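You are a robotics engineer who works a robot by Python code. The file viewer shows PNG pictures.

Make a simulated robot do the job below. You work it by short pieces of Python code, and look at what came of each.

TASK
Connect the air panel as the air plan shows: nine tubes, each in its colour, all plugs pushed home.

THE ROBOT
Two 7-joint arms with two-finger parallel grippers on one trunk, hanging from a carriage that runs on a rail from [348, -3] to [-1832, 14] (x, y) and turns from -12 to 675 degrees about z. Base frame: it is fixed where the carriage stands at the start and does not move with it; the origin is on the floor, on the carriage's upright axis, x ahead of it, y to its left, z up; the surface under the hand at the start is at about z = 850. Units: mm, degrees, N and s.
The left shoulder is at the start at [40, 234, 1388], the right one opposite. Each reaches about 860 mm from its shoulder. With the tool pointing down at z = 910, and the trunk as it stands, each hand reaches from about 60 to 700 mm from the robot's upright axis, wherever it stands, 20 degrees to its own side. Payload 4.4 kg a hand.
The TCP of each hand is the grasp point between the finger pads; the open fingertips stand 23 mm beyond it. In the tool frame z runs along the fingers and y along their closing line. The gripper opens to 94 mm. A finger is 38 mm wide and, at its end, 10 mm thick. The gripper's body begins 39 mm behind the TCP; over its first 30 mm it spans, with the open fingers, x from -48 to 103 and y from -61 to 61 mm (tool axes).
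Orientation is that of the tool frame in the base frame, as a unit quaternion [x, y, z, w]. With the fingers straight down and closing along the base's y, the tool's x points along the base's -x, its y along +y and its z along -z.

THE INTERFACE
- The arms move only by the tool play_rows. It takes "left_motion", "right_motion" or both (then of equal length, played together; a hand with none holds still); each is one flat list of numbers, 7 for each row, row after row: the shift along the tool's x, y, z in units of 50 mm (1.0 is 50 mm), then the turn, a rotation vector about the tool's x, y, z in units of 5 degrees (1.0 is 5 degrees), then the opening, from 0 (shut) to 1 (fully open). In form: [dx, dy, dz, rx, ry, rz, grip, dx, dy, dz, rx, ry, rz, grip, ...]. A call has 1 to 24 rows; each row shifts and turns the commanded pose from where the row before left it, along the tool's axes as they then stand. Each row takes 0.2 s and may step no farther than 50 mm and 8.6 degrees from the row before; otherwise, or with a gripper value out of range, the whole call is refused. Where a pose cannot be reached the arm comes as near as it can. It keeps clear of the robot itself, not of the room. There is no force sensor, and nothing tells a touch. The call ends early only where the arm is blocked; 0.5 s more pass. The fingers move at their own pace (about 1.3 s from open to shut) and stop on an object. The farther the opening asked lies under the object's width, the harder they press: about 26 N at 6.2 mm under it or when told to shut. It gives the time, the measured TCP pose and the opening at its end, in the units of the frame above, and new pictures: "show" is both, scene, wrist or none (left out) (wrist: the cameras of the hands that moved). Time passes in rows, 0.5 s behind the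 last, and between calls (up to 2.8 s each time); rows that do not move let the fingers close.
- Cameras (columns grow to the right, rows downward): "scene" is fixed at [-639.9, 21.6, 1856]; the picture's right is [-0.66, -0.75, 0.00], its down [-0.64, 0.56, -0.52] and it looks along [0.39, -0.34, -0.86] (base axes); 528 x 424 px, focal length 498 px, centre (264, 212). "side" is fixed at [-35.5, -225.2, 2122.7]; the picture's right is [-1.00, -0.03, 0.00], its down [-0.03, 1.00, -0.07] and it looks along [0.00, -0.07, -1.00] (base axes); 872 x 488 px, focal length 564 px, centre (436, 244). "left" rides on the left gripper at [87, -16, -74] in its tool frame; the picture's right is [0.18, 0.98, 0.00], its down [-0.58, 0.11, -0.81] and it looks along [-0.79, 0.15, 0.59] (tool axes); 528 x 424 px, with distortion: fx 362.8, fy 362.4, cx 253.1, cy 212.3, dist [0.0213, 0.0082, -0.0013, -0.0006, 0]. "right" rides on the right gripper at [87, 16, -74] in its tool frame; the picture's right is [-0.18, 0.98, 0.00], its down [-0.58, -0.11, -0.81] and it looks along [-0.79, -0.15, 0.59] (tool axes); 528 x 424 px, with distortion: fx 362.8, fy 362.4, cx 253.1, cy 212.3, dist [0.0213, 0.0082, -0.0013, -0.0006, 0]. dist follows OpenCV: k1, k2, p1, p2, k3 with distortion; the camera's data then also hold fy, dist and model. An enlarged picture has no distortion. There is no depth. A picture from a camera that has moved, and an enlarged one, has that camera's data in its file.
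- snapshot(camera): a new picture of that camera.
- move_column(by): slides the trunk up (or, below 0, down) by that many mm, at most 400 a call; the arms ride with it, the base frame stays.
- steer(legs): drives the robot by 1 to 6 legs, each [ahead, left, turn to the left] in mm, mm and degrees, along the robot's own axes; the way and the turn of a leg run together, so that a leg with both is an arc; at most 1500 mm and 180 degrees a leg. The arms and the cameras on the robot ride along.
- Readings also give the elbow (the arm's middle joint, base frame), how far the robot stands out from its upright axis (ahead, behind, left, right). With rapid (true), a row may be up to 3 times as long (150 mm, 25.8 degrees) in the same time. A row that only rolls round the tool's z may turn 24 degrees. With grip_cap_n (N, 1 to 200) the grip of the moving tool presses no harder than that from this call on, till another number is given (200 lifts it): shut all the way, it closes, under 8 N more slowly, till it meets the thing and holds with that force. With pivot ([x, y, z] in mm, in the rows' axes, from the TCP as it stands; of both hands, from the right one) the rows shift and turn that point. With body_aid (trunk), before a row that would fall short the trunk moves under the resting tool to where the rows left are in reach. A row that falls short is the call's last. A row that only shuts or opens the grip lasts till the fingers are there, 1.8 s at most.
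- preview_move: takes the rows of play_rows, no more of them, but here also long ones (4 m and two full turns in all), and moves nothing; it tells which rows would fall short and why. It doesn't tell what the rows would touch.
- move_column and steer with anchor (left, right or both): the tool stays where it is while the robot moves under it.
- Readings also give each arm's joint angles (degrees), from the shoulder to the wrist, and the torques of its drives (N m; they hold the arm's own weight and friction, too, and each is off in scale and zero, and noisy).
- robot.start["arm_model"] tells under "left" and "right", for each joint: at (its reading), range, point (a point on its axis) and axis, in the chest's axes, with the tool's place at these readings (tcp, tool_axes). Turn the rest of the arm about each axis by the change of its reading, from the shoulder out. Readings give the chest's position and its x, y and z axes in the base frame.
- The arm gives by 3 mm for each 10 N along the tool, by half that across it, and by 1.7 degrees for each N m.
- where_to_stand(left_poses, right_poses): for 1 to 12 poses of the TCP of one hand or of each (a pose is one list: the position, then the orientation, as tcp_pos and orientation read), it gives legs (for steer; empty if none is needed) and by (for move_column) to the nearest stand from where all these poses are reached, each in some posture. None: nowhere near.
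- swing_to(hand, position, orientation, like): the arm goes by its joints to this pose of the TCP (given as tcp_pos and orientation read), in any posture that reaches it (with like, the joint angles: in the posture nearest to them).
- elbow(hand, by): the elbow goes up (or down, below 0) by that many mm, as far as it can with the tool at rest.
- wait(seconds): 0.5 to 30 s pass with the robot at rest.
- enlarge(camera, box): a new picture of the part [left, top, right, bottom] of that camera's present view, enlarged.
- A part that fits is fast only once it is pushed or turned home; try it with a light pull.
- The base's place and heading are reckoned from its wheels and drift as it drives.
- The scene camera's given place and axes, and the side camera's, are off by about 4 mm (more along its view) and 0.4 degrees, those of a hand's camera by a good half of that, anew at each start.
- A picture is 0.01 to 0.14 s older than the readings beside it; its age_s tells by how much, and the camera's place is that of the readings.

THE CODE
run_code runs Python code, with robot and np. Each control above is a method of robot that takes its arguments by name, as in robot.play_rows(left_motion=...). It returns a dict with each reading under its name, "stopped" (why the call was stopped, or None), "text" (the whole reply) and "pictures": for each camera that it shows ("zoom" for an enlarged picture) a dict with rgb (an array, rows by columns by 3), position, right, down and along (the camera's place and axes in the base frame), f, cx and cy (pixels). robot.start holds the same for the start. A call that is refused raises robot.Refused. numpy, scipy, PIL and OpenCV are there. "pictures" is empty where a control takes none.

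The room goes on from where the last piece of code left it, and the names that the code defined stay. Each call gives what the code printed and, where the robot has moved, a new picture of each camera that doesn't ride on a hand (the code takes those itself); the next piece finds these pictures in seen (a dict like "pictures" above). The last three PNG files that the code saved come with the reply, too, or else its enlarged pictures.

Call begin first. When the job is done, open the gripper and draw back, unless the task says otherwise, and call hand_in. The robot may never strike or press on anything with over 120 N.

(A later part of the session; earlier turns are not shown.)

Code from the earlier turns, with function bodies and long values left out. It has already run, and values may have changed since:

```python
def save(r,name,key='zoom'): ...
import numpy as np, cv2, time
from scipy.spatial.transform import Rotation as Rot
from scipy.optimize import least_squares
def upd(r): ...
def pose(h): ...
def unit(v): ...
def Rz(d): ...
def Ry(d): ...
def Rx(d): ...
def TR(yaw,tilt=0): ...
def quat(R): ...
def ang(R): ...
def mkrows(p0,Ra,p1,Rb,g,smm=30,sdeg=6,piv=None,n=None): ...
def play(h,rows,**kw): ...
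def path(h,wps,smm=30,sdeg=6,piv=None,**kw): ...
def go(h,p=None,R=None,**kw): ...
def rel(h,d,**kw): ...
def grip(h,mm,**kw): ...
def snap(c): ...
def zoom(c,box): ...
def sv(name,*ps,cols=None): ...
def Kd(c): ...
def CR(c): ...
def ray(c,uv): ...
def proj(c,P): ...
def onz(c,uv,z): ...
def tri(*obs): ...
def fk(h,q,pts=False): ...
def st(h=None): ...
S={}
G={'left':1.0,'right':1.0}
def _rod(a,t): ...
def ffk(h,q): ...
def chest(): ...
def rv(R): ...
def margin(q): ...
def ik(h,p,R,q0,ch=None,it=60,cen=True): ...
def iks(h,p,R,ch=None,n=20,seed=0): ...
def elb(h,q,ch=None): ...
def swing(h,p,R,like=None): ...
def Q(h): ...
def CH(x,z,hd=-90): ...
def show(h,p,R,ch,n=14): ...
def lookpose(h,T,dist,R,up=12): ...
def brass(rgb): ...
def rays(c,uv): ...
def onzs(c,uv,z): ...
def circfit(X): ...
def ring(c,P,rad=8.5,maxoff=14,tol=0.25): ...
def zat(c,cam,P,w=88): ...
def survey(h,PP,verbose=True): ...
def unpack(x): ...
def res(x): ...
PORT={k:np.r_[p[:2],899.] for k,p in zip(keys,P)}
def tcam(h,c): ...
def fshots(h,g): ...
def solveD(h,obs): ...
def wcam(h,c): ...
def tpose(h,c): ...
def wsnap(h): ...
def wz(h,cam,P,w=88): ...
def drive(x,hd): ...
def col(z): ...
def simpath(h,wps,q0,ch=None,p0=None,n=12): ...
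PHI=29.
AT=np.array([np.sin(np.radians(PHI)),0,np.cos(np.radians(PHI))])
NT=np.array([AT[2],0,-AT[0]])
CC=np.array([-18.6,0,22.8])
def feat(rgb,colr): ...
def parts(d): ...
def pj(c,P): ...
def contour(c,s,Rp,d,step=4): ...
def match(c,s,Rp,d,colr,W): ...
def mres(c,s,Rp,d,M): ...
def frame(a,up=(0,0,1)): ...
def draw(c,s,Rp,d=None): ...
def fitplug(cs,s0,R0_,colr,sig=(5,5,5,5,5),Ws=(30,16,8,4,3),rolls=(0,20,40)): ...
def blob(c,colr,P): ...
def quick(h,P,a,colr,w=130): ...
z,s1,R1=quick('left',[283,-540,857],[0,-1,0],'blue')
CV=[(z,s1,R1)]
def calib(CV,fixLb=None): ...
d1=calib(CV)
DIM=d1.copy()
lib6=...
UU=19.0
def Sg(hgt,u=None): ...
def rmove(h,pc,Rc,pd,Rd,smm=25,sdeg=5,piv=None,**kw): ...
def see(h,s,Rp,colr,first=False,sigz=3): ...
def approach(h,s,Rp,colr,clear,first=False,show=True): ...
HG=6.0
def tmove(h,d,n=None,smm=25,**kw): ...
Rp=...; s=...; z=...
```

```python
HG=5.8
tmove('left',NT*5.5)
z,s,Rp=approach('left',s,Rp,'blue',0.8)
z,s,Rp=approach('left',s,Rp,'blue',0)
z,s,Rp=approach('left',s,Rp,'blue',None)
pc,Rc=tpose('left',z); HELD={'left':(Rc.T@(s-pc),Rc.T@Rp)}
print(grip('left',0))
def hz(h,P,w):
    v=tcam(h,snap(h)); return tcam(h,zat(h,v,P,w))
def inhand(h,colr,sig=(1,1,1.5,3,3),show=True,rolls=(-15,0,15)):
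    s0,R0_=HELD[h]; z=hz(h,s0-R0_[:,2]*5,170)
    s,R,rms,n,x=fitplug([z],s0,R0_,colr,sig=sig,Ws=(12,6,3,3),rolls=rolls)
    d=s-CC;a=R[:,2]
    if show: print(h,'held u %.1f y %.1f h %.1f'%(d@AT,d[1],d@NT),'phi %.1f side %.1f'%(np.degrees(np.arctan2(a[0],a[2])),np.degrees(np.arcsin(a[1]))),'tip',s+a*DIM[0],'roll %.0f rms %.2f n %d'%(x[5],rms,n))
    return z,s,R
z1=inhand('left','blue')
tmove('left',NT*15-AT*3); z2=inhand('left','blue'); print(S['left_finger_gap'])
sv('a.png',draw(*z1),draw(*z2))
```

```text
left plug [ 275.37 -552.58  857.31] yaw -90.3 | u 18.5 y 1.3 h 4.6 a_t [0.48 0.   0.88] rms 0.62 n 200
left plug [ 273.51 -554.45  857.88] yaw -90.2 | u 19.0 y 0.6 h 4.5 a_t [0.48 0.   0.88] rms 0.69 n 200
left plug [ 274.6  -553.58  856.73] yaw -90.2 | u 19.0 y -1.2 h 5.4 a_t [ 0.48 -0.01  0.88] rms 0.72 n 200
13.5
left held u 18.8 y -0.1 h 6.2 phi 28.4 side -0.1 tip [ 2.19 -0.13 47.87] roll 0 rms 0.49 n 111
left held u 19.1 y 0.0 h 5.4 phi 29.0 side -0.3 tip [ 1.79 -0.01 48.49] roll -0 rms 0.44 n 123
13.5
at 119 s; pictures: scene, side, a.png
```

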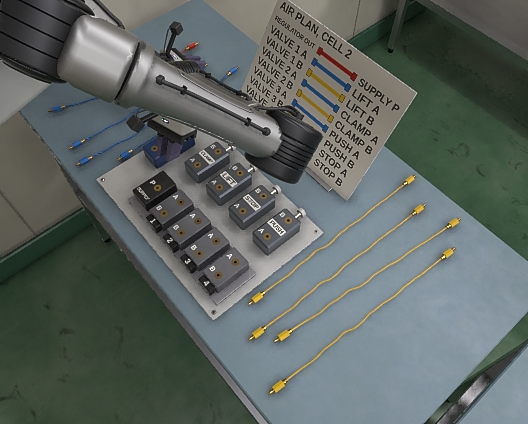

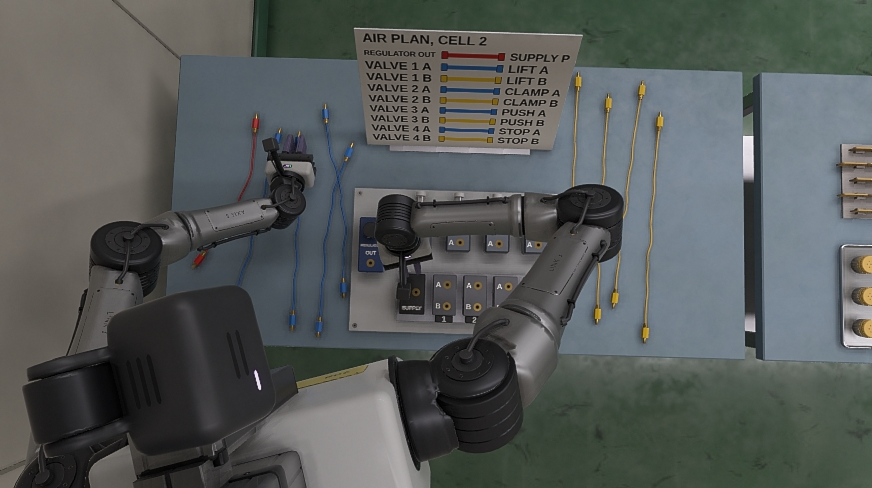

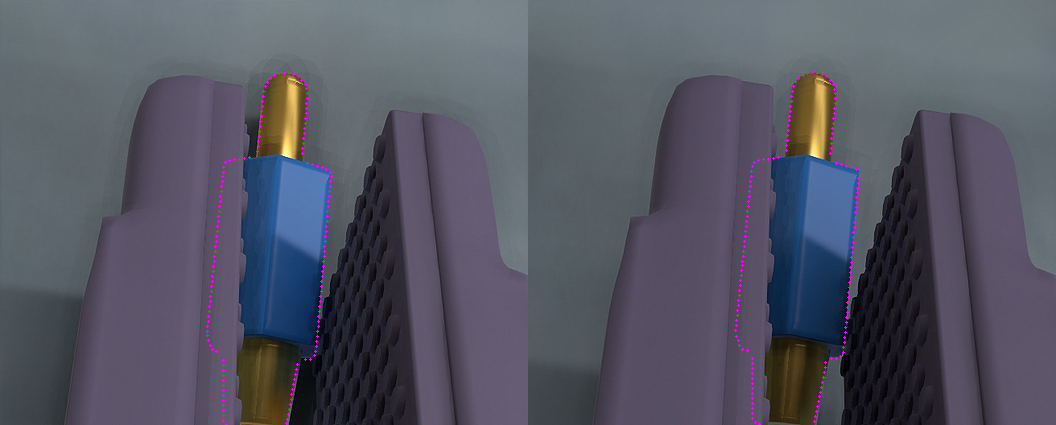

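```python
def occmask(c,h,gap):
    m=np.zeros(c['rgb'].shape[:2],np.uint8); sy=-1 if h=='left' else 1
    P=np.array([[x,sy*y,z] for x in(-19,19.3) for y in(gap/2-0.3,gap/2+12) for z in(-30,23)],float)
    u=pj(c,P);cv2.fillConvexPoly(m,cv2.convexHull(u.astype(np.int32)),1); return m>0
def inhand(h,colr,sig=(1,1,1.5,3,3),show=True,rolls=(-15,0,15)):
    s0,R0_=HELD[h]; z=hz(h,s0-R0_[:,2]*8,180); z['occ']=occmask(z,h,S[h+'_finger_gap'])
    s,R,rms,n,x=fitplug([z],s0,R0_,colr,sig=sig,Ws=(12,6,3,3),rolls=rolls)
    d=s-CC;a=R[:,2]
    if show: print(h,'held u %.1f y %.1f h %.1f'%(d@AT,d[1],d@NT),'phi %.1f side %.1f'%(np.degrees(np.arctan2(a[0],a[2])),np.degrees(np.arcsin(a[1]))),'tip',s+a*DIM[0],'roll %.0f rms %.2f n %d'%(x[5],rms,n))
    return z,s,R
HELD['left']=z2[1:]
def gop(h,s,R,**kw):
    st_=Sg(HG); return go(h,np.array(s,float)-R@st_,R,piv=st_,**kw)
def plugpos(h):
    p,R=pose(h); return p+R@Sg(HG)
gop('left',[277,-535,885],TR(-90,25),smm=15,sdeg=4)
z2=inhand('left','blue'); st('left')
go('right',[150,-200,1010],TR(90,45)); st('right')
v=wsnap('right')
sv('a.png',draw(*z2),v)
```

```text
left held u 19.4 y 0.2 h 4.6 phi 29.7 side -0.3 tip [ 1.43  0.1  49.03] roll -0 rms 0.60 n 111
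left [ 275.8 -524.   921.5] x [ 0.   -0.9   0.43] z [ 0.   -0.43 -0.9 ] gap 13.5 q [67.1, 5.1, -125.0, 67.2, 44.8, -40.0, -96.7] elb [463.2, -299.4, 1287.4]
off target right [ 0.3 -2.9  0.7] 0.2
right [ 150.3 -202.9 1010.7] x [-0.    0.71  0.71] z [ 0.    0.71 -0.71] gap 14.2 q [32.2, 27.2, -80.6, 109.6, 81.1, -86.1, 91.6] elb [-177.6, -319.8, 1159.4]
at 123 s; pictures: scene, side, a.png
```

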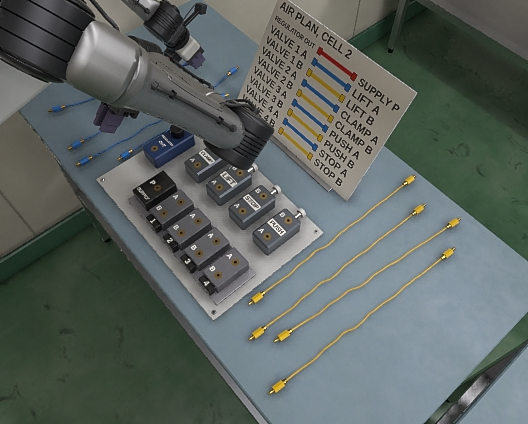

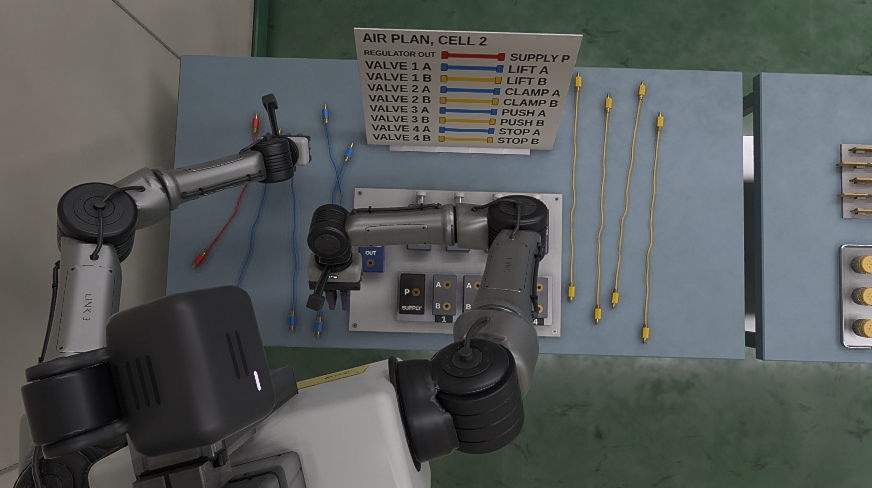

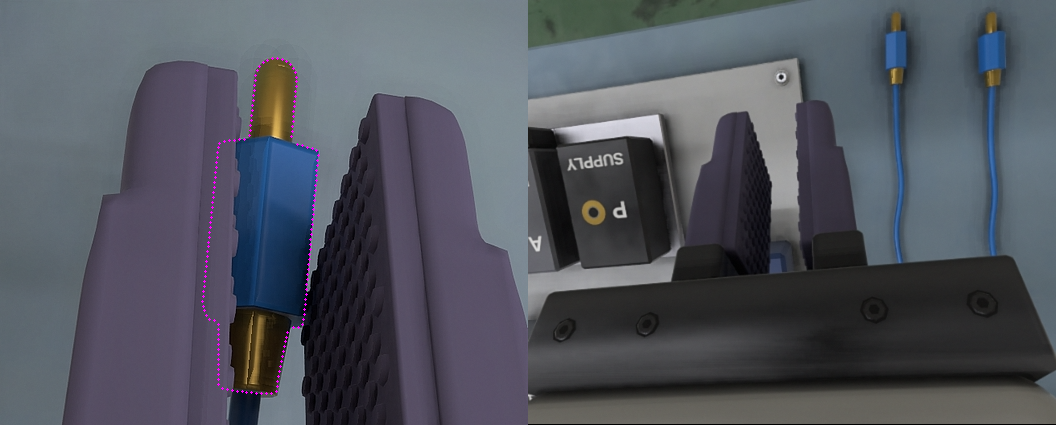

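```python
grip('right',34)
go('right',[277,-165,950],TR(90,61)); st('right')
z,s,Rp=approach('right',np.array([277,-130,857.]),frame([0,1,0]),'blue',25,True)
z,s,Rp=approach('right',s,Rp,'blue',7)
z,s,Rp=approach('right',s,Rp,'blue',2)
z,s,Rp=approach('right',s,Rp,'blue',None)
for i in range(3):
    tmove('right',-NT*1.2); z,s,Rp=approach('right',s,Rp,'blue',None); print('    ',S['right_tcp_pos'],S['right_joint torques'])
st('right'); sv('a.png',draw(z,s,Rp),snap('right'))
```

```text
off target right [ 3.   0.5 -0.5] 0.2
right [ 280.  -164.5  949.5] x [0.   0.49 0.87] z [ 0.    0.87 -0.49] gap 34.3 q [28.8, 4.2, -80.6, 75.2, 90.8, -86.1, 78.5] elb [-33.0, -279.7, 1122.8]
right plug [ 277.97 -129.22  855.36] yaw 89.9 | u 26.5 y -0.8 h -65.9 a_t [0.49 0.   0.87] rms 0.45 n 133
right plug [ 278.31 -129.19  856.97] yaw 89.9 | u 15.7 y -0.4 h -16.6 a_t [0.49 0.   0.87] rms 0.41 n 171
right plug [ 276.48 -129.59  855.94] yaw 89.9 | u 19.3 y -0.5 h -2.6 a_t [0.49 0.   0.87] rms 0.64 n 164
right plug [ 277.98 -128.92  856.76] yaw 89.8 | u 19.2 y -0.4 h 3.0 a_t [0.48 0.   0.88] rms 0.67 n 167
right plug [ 277.5  -129.16  856.95] yaw 89.9 | u 17.7 y 1.3 h 5.2 a_t [0.48 0.   0.88] rms 0.70 n 165
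     [274.6, -156.1, 879.9] [6.76, -9.35, 2.14, 6.76, 1.05, -0.28, 0.01]
right plug [ 278.67 -130.84  856.17] yaw 89.9 | u 18.1 y 1.4 h 6.1 a_t [0.48 0.   0.88] rms 0.72 n 165
     [274.7, -156.8, 877.1] [7.37, -9.53, 2.38, 6.76, 0.96, -0.23, 0.02]
right plug [ 278.67 -130.9   856.22] yaw 89.9 | u 18.1 y 1.2 h 6.2 a_t [0.48 0.   0.88] rms 0.75 n 166
     [274.8, -156.8, 877.1] [6.88, -9.12, 2.24, 5.11, 0.54, -0.12, 0.03]
right [ 274.8 -156.8  877.1] x [0.   0.49 0.87] z [ 0.    0.87 -0.49] gap 34.3 q [25.8, -0.9, -81.4, 58.1, 89.0, -83.7, 65.8] elb [-5.7, -251.0, 1118.5]
at 130 s; pictures: scene, side, a.png
```

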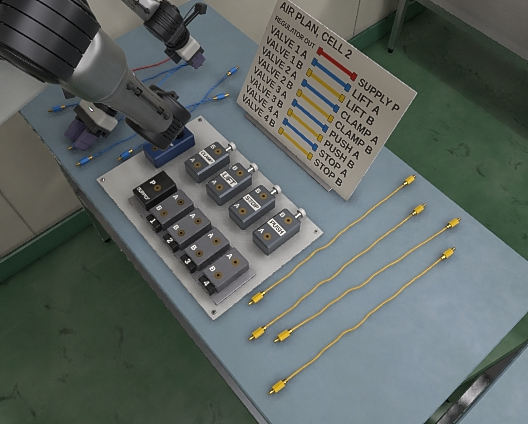

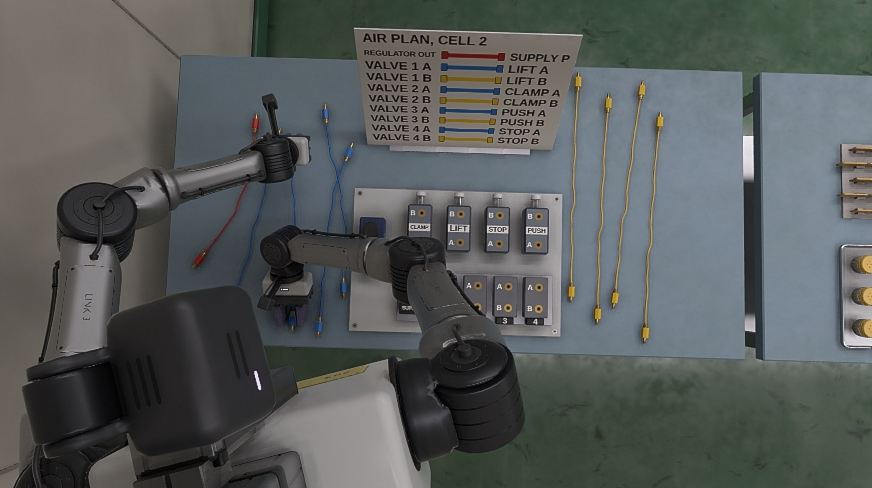

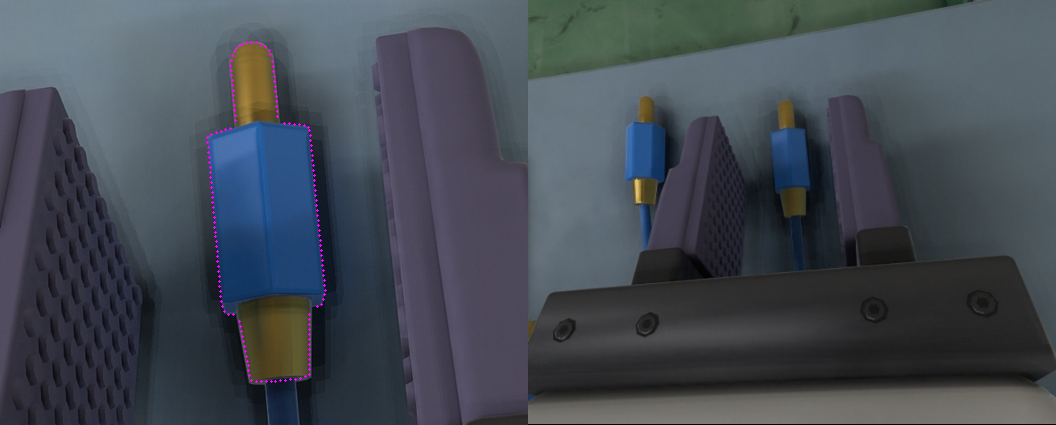

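```python
tmove('right',NT*2.5)
z,s,Rp=approach('right',s,Rp,'blue',0)
z,s,Rp=approach('right',s,Rp,'blue',None)
pc,Rc=tpose('right',z); sh=Rc.T@(s-pc); sh[1]=0; HELD['right']=(sh,Rc.T@Rp)
print(grip('right',0)); zr=inhand('right','blue')
def both(wps,smm=20,sdeg=5,**kw):
    """wps: list of dict hand->(shoulder pos, R); moves the held plugs together"""
    st_=Sg(HG);cur={h:pose(h) for h in('left','right')};rows={'left':[],'right':[]}
    for w in wps:
        tg={h:((np.array(w[h][0],float)-w[h][1]@st_,w[h][1]) if h in w else cur[h]) for h in cur}
        n=max(len(mkrows(*cur[h],*tg[h],0,smm,sdeg,st_)) for h in cur)
        for h in cur: rows[h]+=mkrows(*cur[h],*tg[h],G[h],piv=st_,n=n)
        cur=tg
    for i in range(0,len(rows['left']),24):
        r=upd(robot.play_rows(**{h+'_motion':[float(x) for row in rows[h][i:i+24] for x in row] for h in rows},**kw))
        if r['stopped']: print('STOPPED',r['stopped']);break
    for h in cur:
        e=pose(h)[0]-cur[h][0];ea=ang(pose(h)[1].T@cur[h][1])
        if np.linalg.norm(e)>5 or ea>1.5: print('off target',h,e,ea)
    return r
both([{'left':([277,-520,900],TR(-90,25)),'right':([277,-145,885],TR(90,45))},{'left':([250,-470,950],TR(-90,0)),'right':([250,-190,950],TR(95,5))}])
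st(); zl=inhand('left','blue'); zr=inhand('right','blue')
sv('a.png',snap('left'),snap('right'))
```

```text
right plug [ 277.33 -128.78  855.6 ] yaw 90.0 | u 19.8 y 1.3 h 5.0 a_t [0.48 0.   0.88] rms 0.68 n 162
right plug [ 277.83 -129.52  856.65] yaw 90.0 | u 19.0 y 0.5 h 5.9 a_t [0.48 0.   0.88] rms 0.77 n 167
13.7
right held u 19.2 y -0.1 h 5.2 phi 29.8 side 0.4 tip [ 1.79  0.   48.59] roll 1 rms 0.53 n 103
left [ 252.  -474.8  986. ] x [-0. -1. -0.] z [-0.  0. -1.] gap 13.5 q [74.6, 5.8, -120.3, 75.6, 81.3, -56.0, -118.7] elb [471.6, -318.9, 1335.1]
right [ 251.3 -189.6  988.1] x [-0.09  0.99  0.09] z [-0.01  0.09 -1.  ] gap 13.6 q [40.2, 8.2, -98.3, 107.9, 43.4, -90.5, 112.8] elb [-45.7, -337.4, 1162.2]
base [127.4, -0.6, -74.8] chest [130.0, -1.4, 1451.4] out [604.0, 94.0, 325.0, 321.0] t 135.1
left held u 19.4 y 0.2 h 4.7 phi 30.0 side -0.6 tip [ 1.52  0.07 48.95] roll 1 rms 0.58 n 111
right held u 19.1 y -0.1 h 5.1 phi 30.2 side 0.4 tip [ 1.81 -0.02 48.51] roll 3 rms 0.51 n 122
at 136 s; pictures: scene, side, a.png
```

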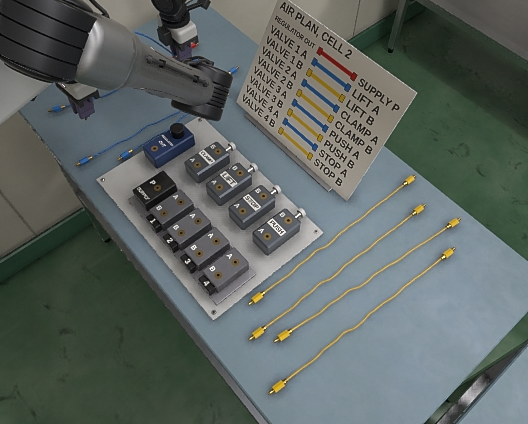

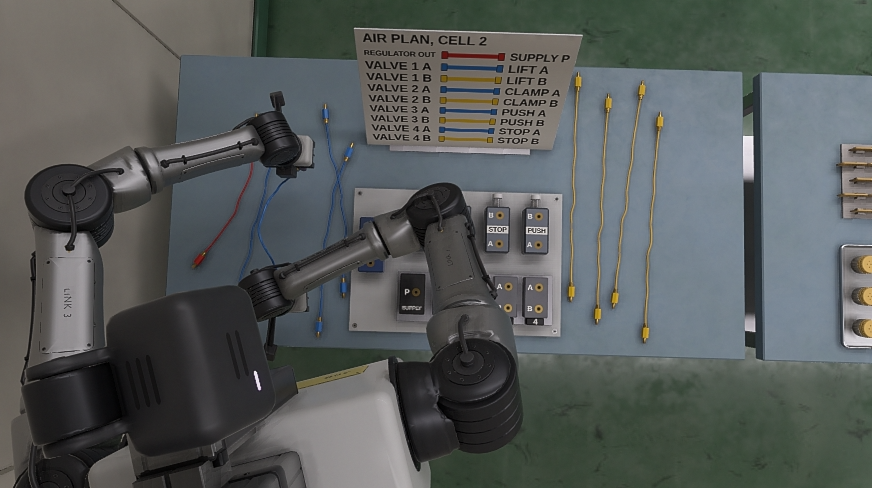

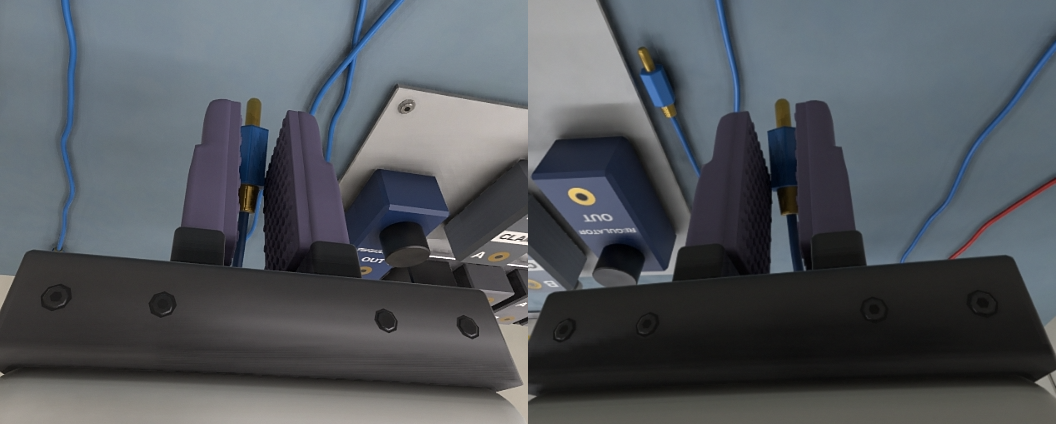

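```python
both([{'left':([215,-400,975],TR(-75,-29)),'right':([175,-215,975],TR(115,-29))}])
st()
drive(-70,-90); st()
sd=snap('side'); sv('a.png',zat('side',sd,[-70,-310,1000],300)); sv('b.png',snap('left'),snap('right'))
```

```text
left [ 218.7 -419.5 1005.4] x [ 0.23 -0.84 -0.49] z [-0.13  0.47 -0.87] gap 13.5 q [69.8, 4.2, -112.6, 68.7, 106.9, -73.3, -119.9] elb [455.9, -315.4, 1310.5]
right [ 166.  -194.5 1004.8] x [-0.37  0.79 -0.49] z [ 0.21 -0.44 -0.87] gap 13.6 q [46.7, 14.3, -122.4, 126.1, 5.4, -100.4, 114.6] elb [-82.6, -368.2, 1185.6]
base [127.5, -0.6, -74.8] chest [130.1, -1.2, 1451.2] out [571.0, 94.0, 313.0, 380.0] t 137.8
base [-67.6, 2.3, -89.9] [-70.1, -0.4, 1451.4] [571.0, 94.0, 313.0, 380.0] elbows [161.7, -389.2, 1308.6] [-370.9, -297.7, 1185.8]
left [ -94.3 -426.6 1004.7] x [-0.   -0.87 -0.49] z [-0.    0.49 -0.87] gap 13.5 q [69.8, 4.2, -112.6, 68.7, 106.8, -73.3, -120.0] elb [161.7, -389.2, 1308.6]
right [ -85.7 -196.8 1003.1] x [-0.15  0.86 -0.48] z [ 0.08 -0.48 -0.88] gap 13.6 q [46.7, 14.3, -122.3, 126.2, 5.6, -100.4, 114.6] elb [-370.9, -297.7, 1185.8]
base [-67.6, 2.3, -89.9] chest [-70.1, -0.4, 1451.4] out [571.0, 94.0, 313.0, 380.0] t 140.4
at 141 s; pictures: scene, side, a.png, b.png
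```

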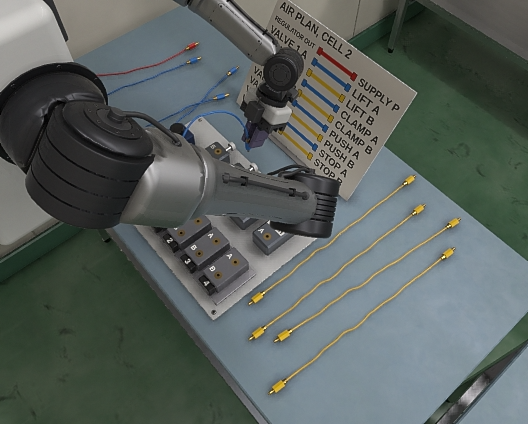

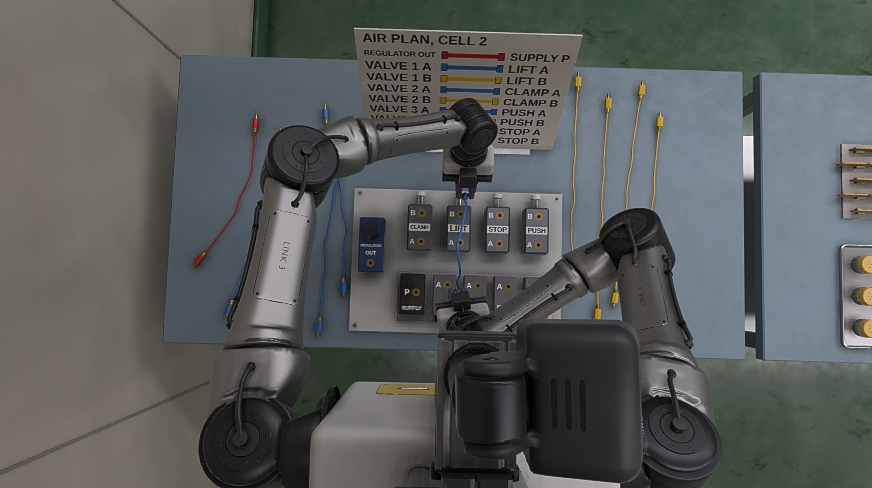

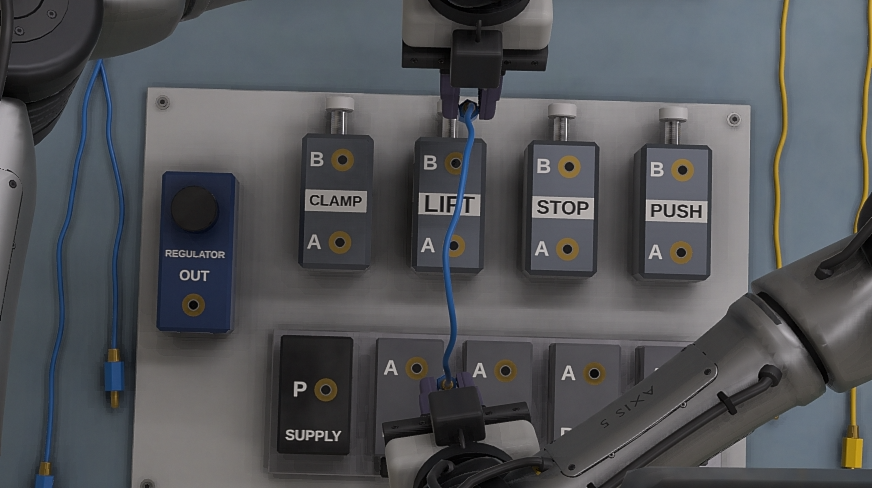

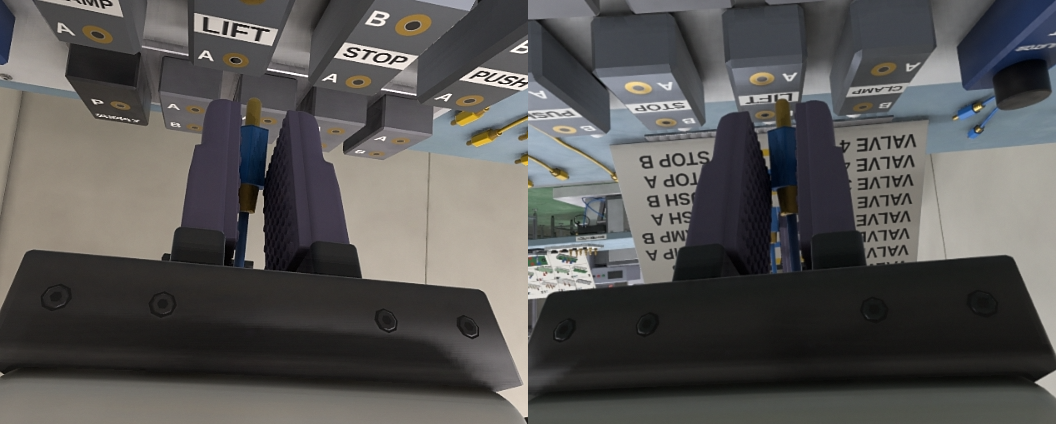

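```python
lib7=r'''
RAD=8.44; USED=set()
def ring3(c,P,maxoff=14):
    """ring centre in 3D from its known radius"""
    o=ring(c,P,RAD,maxoff)
    if o is None: return None
    cp=np.array(c['position']);o['P']=cp+(o['c']-cp)*RAD/o['r'];return o
def register(h,show=True,maxoff=22):
    """fit the panel's place from the free rings in view; updates PW; returns camera record"""
    v=wsnap(h);ob=[]
    for k in PW:
        if k in USED or (PW[k]-v['position'])@v['along']<60 or np.linalg.norm(PW[k]-v['position'])>380: continue
        uv=proj(v,PW[k])
        if not(20<uv[0]<508 and 10<uv[1]<250): continue
        dist=(PW[k]-v['position'])@v['along'];z=wz(h,v,PW[k],np.clip(362*(30+2*maxoff)/dist,88,180));o=ring(z,PW[k],RAD,maxoff)
        if o and o['arc']>0.6: ob.append((k,o,z))
    if len(ob)<2: print('register: only',[o[0] for o in ob]);return None
    cen=np.mean([PW[k] for k,o,z in ob],0)
    def T(x,P): return cen+(P-cen)@Rz(x[3]).T+x[:3]
    def f(x):
        e=[]
        for k,o,z in ob:
            P=T(x,PW[k]);X=onzs(z,o['edge'][::6],P[2]);e.append((np.linalg.norm(X[:,:2]-P[:2],axis=1)-RAD)/0.3)
        return np.r_[np.concatenate(e),(cen[2]+x[2]-899)/2,x[3]/1]
    s=least_squares(f,np.r_[np.median([o['c']-PW[k] for k,o,z in ob],0),0],loss='soft_l1')
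    for k in PW: PW[k]=T(s.x,PW[k])
    if show: print('register',h,[o[0] for o in ob],s.x,'z %.1f'%PW['P'][2],'rms %.2f'%(0.3*s.fun[:-2].std()))
    return v
def tipt(h): return HELD[h][0]+HELD[h][1][:,2]*DIM[0]
def Rins(h,yaw):
    a=HELD[h][1][:,2];R=TR(yaw,-np.degrees(np.arctan2(a[0],a[2])));w=R@a
    return Rot.from_rotvec(np.cross(w,[0,0,-1.])).as_matrix()@R
def aim(h,key,yaw,gap,maxoff=8,w=110,tol=0.0):
    """look at the ring, then put the tip `gap` mm over it"""
    v=wsnap(h);z=wz(h,v,PW[key],w);o=ring3(z,PW[key],maxoff)
    if o is None: sv('a.png',z,v);raise RuntimeError('ring not found')
    pc,Rc=tpose(h,z);tip=pc+Rc@tipt(h);e=o['P']-tip;hd=np.array([np.cos(np.radians(yaw)),np.sin(np.radians(yaw)),0]);sd_=np.cross([0,0,1],hd)
    print('  %s %s ring-tip: toward cam %.1f side %.1f down %.1f | ring z %.1f r %.2f arc %.2f tilt %.1f'%(h,key,e@hd,e@sd_,-e[2],o['P'][2],o['r'],o['arc'],np.degrees(np.arccos(-(Rc@HELD[h][1][:,2])[2]))))
    if gap is not None and (np.linalg.norm(e[:2])>tol or abs(-e[2]-gap)>1):
        Rd=Rins(h,yaw)
        if ang(Rd.T@Rc)<0.5: Rd=Rc
        rmove(h,pc,Rc,o['P']+[0,0,gap]-Rd@tipt(h),Rd,smm=15)
    im=z['rgb'].copy()
    for u in o['edge']: cv2.circle(im,(int(u[0]),int(u[1])),1,(0,255,0),-1)
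    for g in (0,-e[2]):
        u=proj(z,tip-[0,0,g]);cv2.drawMarker(im,(int(u[0]),int(u[1])),(255,0,255),cv2.MARKER_CROSS,10)
    return e,im,o
'''
open('lib7.py','w').write(lib7); exec(lib7)
PW={k:v.copy() for k,v in PORT.items()}
register('left'); register('right')
for h,zz in (('left',zl),('right',zr)):
    a=zz[2][:,2]; print(h,zz[1],a)
HELD['left']=(Sg(5.2,19.2),frame(Ry(0.3)@AT,NT)); HELD['right']=(Sg(5.4,19.1),frame(Ry(0.6)@AT,NT))
both([{'left':(PW['CLAMPA']+[0,0,40],TR(-55,-29.3)),'right':(PW['2A']+[-15,15,65],TR(125,-29.6))}])
st(); register('left',maxoff=8)
e,im,o=aim('left','CLAMPA',-55,10)
e,im2,o=aim('left','CLAMPA',-55,None)
sv('a.png',im,im2); sv('b.png',snap('left'),snap('right'))
```

```text
register left ['P', '1A', '2A', '3A', 'CLAMPA', 'LIFTA', 'STOPA', 'STOPB', 'PUSHA'] [-0.36  0.56 -0.42  0.15] z 898.6 rms 0.23
register right ['CLAMPA', 'CLAMPB', 'LIFTA', 'LIFTB', 'STOPA', 'STOPB', 'PUSHB'] [ 0.41  1.04 -0.54  0.08] z 898.0 rms 0.16
left [-5.11  0.22 37.48] [ 0.5  -0.01  0.87]
right [-4.86 -0.11 37.06] [0.5  0.01 0.86]
left [  11.1 -338.5  968. ] x [ 0.5  -0.71 -0.49] z [-0.28  0.4  -0.87] gap 13.5 q [66.4, 27.9, -117.9, 97.4, 95.1, -47.6, -83.3] elb [317.4, -349.8, 1299.1]
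right [-158.1 -193.5  995.6] x [-0.5   0.72 -0.49] z [ 0.28 -0.4  -0.87] gap 13.6 q [52.0, 30.2, -131.4, 132.6, -6.8, -79.8, 94.6] elb [-472.8, -292.2, 1228.8]
base [-67.5, 2.3, -89.9] chest [-70.0, -0.4, 1451.6] out [468.0, 94.0, 465.0, 482.0] t 143.0
register left ['P', '1B', 'CLAMPA', 'LIFTA', 'LIFTB', 'STOPA', 'PUSHA'] [-1.37 -1.72  0.64 -0.16] z 898.7 rms 0.27
<string>:38: RuntimeWarning: invalid value encountered in arccos
  left CLAMPA ring-tip: toward cam -0.3 side -1.7 down 27.2 | ring z 898.8 r 8.46 arc 1.00 tilt nan
  left CLAMPA ring-tip: toward cam 0.2 side 0.7 down 10.6 | ring z 899.3 r 8.51 arc 1.00 tilt nan
at 144 s; pictures: scene, side, a.png, b.png
```

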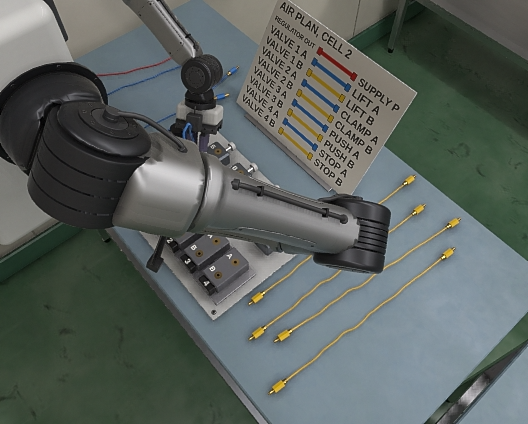

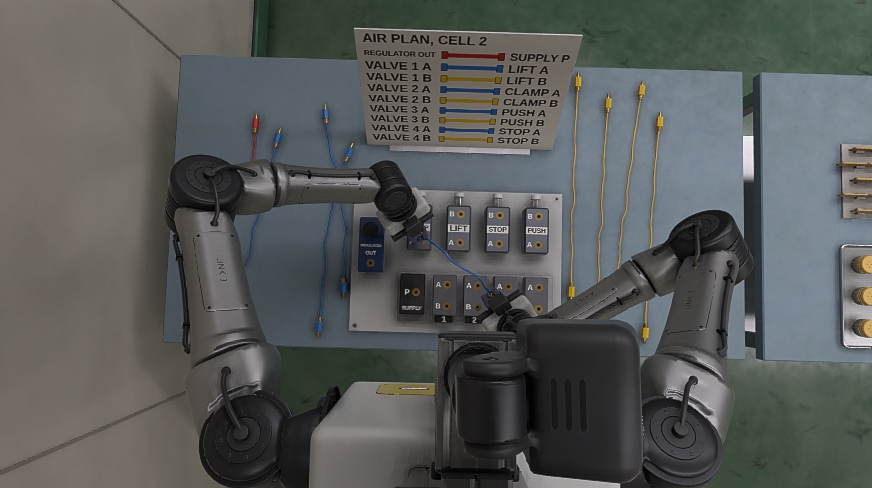

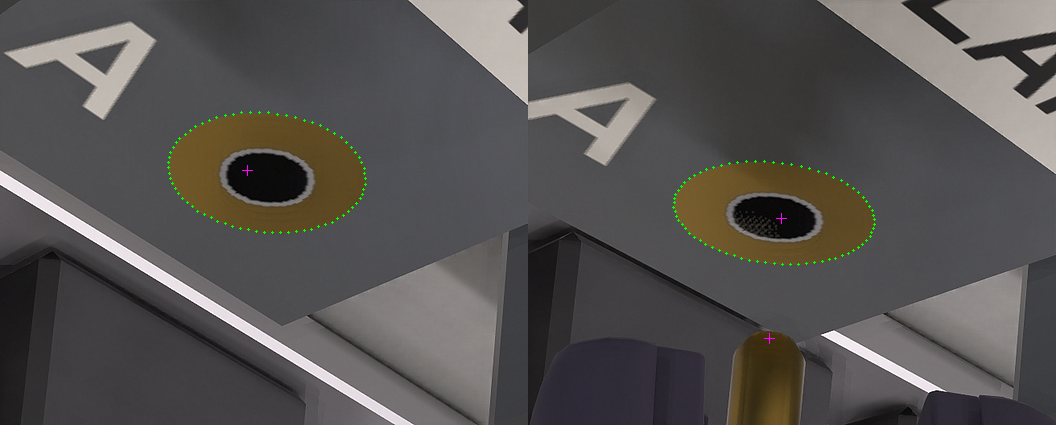

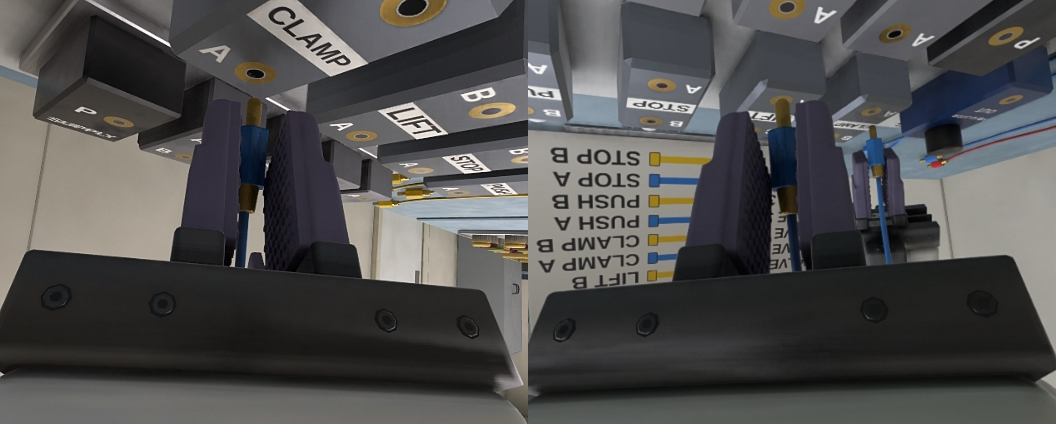

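```python
lib7=lib7.replace("np.arccos(-(Rc@HELD[h][1][:,2])[2])","np.arccos(min(1,-unit(Rc@HELD[h][1][:,2])[2]))"); exec(lib7)
OTH={'left':'right','right':'left'}
def obs(h,key,w=88,dz=10):
    o=OTH[h];v=wsnap(o);return wz(o,v,PW[key]+[0,0,dz],w)
e,im,o=aim('left','CLAMPA',-55,3)
e,im,o=aim('left','CLAMPA',-55,None)
zo=obs('left','CLAMPA'); oo=ring3(zo,PW['CLAMPA'],8); print(oo['P'],oo['r'],oo['arc'],o['P'])
s,R,rms,n,x=fitplug([zo],oo['P']+[0,0,DIM[0]-e[2]],frame([0,0,-1],(1,0,0)),'blue',sig=(2,2,2,2,2))
print('obs tip-ring',s+R[:,2]*DIM[0]-oo['P'],R[:,2],rms,n,'own',-e)
sv('a.png',im,draw(zo,s,R))
```

```text
left CLAMPA ring-tip: toward cam 0.2 side 0.7 down 10.6 | ring z 899.3 r 8.51 arc 1.00 tilt 0.2
  left CLAMPA ring-tip: toward cam 0.3 side -0.5 down 3.4 | ring z 897.2 r 8.25 arc 0.90 tilt 0.1
[  -3.43 -319.88  898.03] 8.393092199490155 0.9861111111111112 [  -5.65 -320.84  897.22]
obs tip-ring [ 1.74 -1.31  3.66] [-0.01  0.01 -1.  ] 0.6817578146590854 131 own [0.22 0.53 3.4 ]
at 145 s; pictures: scene, side, a.png
```

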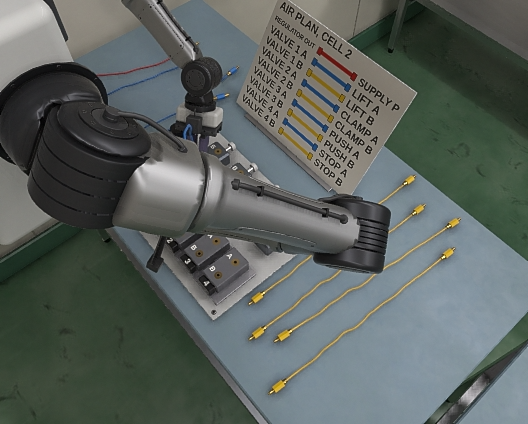

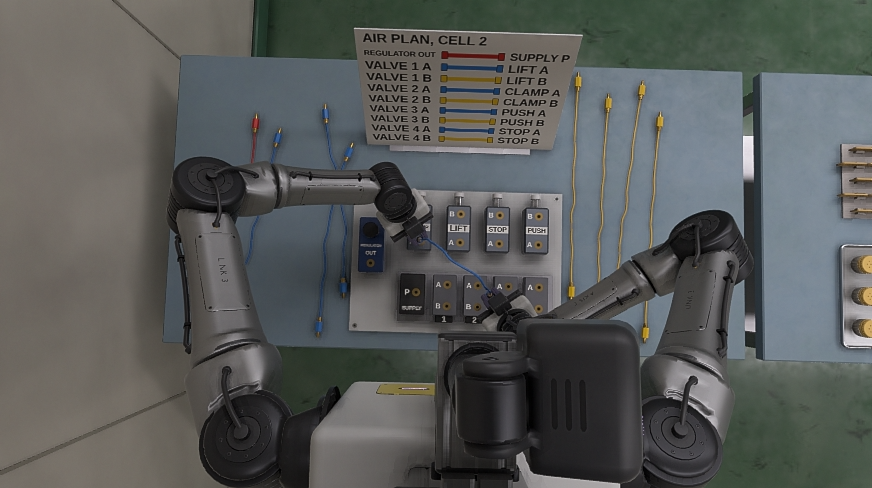

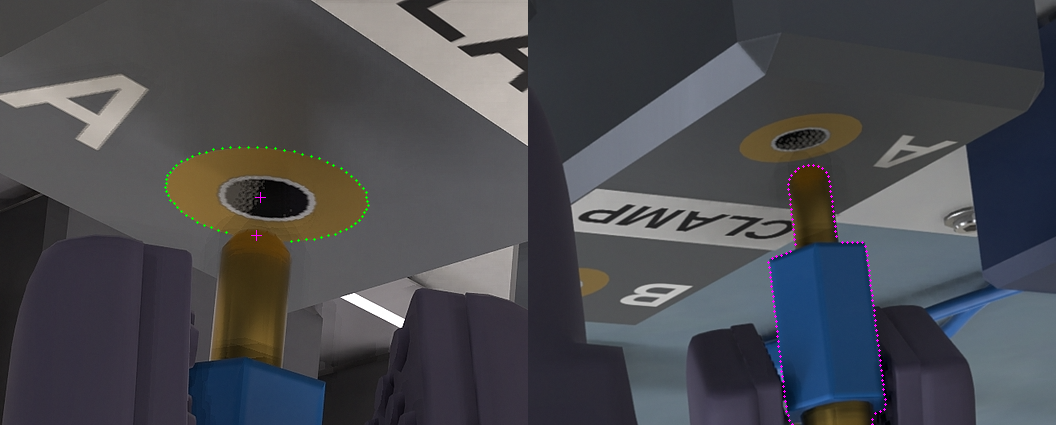

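```python
def fuse(pairs):
    A=np.zeros((3,3));b=np.zeros(3)
    for d,r in pairs:
        r=unit(r);M=np.eye(3)-0.98*np.outer(r,r);A+=M;b+=M@d
    return np.linalg.solve(A,b)
vl=wsnap('left')
d=fuse([(-e,PW['CLAMPA']-vl['position']),(s+R[:,2]*DIM[0]-oo['P'],PW['CLAMPA']-zo['position'])]); print(d)
hd=Rz(-55)[:,0]; print('tip-ring toward cam',d@hd,'side',d@Rz(-55)[:,1])
```

```text
[ 1.09 -0.49  4.03]
tip-ring toward cam 1.0238459757946534 side 0.608610010938378
at 145 s; pictures: none, as the robot has not moved
```

```python
def wmove(h,d,**kw): return tmove(h,pose(h)[1].T@np.array(d,float),**kw)
def fine(h,key,yaw,colr):
    e,im,o=aim(h,key,yaw,None); vl=wsnap(h)
    zo=obs(h,key); oo=ring3(zo,PW[key],8)
    s,R,rms,n,x=fitplug([zo],oo['P']+[0,0,DIM[0]]-e,frame([0,0,-1],(1,0,0)),colr,sig=(2,2,2,2,2),Ws=(16,8,4,3))
    d=fuse([(-e,PW[key]-vl['position']),(s+R[:,2]*DIM[0]-oo['P'],PW[key]-zo['position'])])
    print('  fused ring-tip: toward cam %.1f side %.1f down %.1f'%(-d@Rz(yaw)[:,0],-d@Rz(yaw)[:,1],d[2]),'obs axis',R[:,2],'rms %.2f n %d'%(rms,n))
    return d,im,draw(zo,s,R)
wmove('left',[-d[0],-d[1],-1.5])
d,a,b=fine('left','CLAMPA',-55,'blue')
ims=[b]
if np.linalg.norm(d[:2])<1:
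    wmove('left',[-d[0],-d[1],-d[2]-2],n=3)
    print(S['left_tcp_pos'],S['left_joint torques']); ims.append(obs('left','CLAMPA'))
    for i in range(2):
        wmove('left',[0,0,-3],n=2); print(S['left_tcp_pos'],S['left_joint torques']); ims.append(obs('left','CLAMPA'))
sv('a.png',*ims)
```

```text
left CLAMPA ring-tip: toward cam 1.9 side 0.6 down 1.7 | ring z 898.4 r 8.41 arc 0.90 tilt 0.3
  fused ring-tip: toward cam 0.4 side 0.5 down 2.4 obs axis [-0.02  0.02 -1.  ] rms 0.88 n 142
[7.5, -339.4, 939.6] [17.96, 0.6, 7.32, 3.3, 0.31, 0.24, 0.1]
[7.6, -337.2, 936.6] [16.03, -0.61, 7.02, 2.23, 0.04, 0.49, 0.14]
[7.3, -338.3, 934.1] [14.85, -0.22, 6.96, 1.72, 0.02, 0.11, 0.08]
at 148 s; pictures: scene, side, a.png
```

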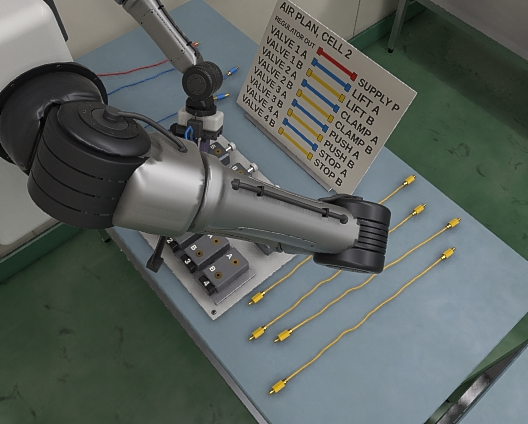

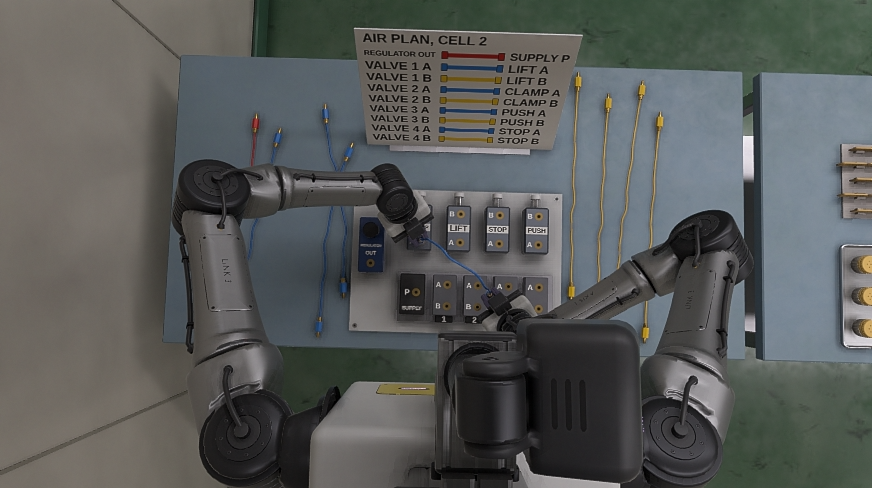

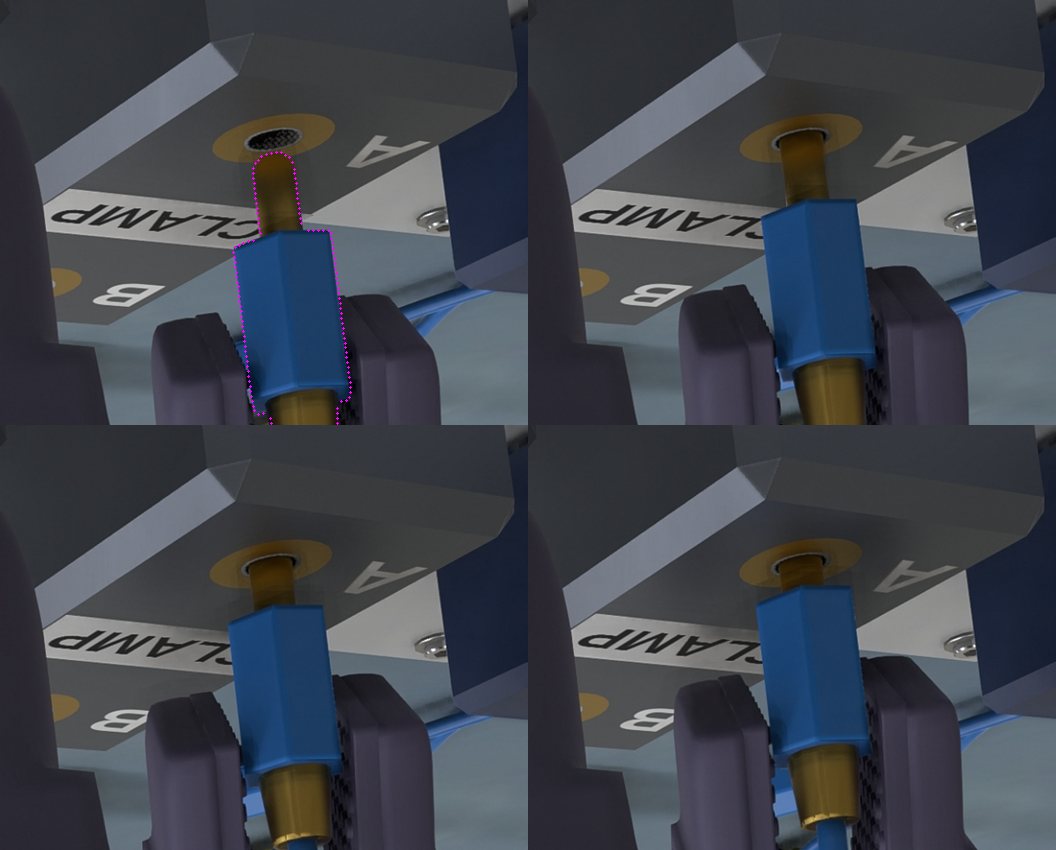

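```python
def seat(h,key,colr,g0,ring0=None):
    zo=obs(h,key)
    if ring0 is None:
        oo=ring3(zo,PW[key],8); ring0=oo['P']
    s,R,rms,n,x=fitplug([zo],ring0+[0,0,g0],frame([0,0,-1],(1,0,0)),colr,sig=(0.2,0.2,4,2,2),Ws=(20,10,4,3))
    print('  shoulder gap %.1f'%(s-ring0)[2],'axis',R[:,2],'rms %.2f n %d'%(rms,n),S[h+'_tcp_pos'],S[h+'_joint torques'])
    return (s-ring0)[2],draw(zo,s,R),ring0
g,im,r0=seat('left','CLAMPA','blue',5.5); ims=[]
for i in range(4):
    wmove('left',[0,0,-2.5],n=2); g,im,_=seat('left','CLAMPA','blue',max(g-2,0)); ims.append(im)
sv('a.png',*ims); sv('b.png',snap('left'),hz('left',Sg(5),170))
```

```text
shoulder gap 5.7 axis [-0.    0.01 -1.  ] rms 0.87 n 142 [7.3, -338.3, 934.1] [14.85, -0.22, 6.96, 1.72, 0.02, 0.11, 0.08]
  shoulder gap 5.1 axis [-0.    0.01 -1.  ] rms 0.78 n 139 [6.4, -338.0, 933.1] [15.05, 0.05, 6.58, 1.22, -0.23, 0.34, 0.21]
  shoulder gap 3.7 axis [ 0.    0.02 -1.  ] rms 0.64 n 142 [7.5, -338.9, 931.7] [14.7, 1.58, 5.07, 1.39, -0.63, 0.28, 0.23]
Traceback (most recent call last):
  File "code38", line 10, in <module>
    wmove('left',[0,0,-2.5],n=2); g,im,_=seat('left','CLAMPA','blue',max(g-2,0)); ims.append(im)
                                         ~~~~^^^^^^^^^^^^^^^^^^^^^^^^^^^^^^^^^^^
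  File "code38", line 4, in seat
    oo=ring3(zo,PW[key],8); ring0=oo['P']
                                  ~~^^^^^
TypeError: 'NoneType' object is not subscriptable
at 150 s; pictures: scene, side, 417_zoom.png, 420_zoom.png, 423_zoom.png
```

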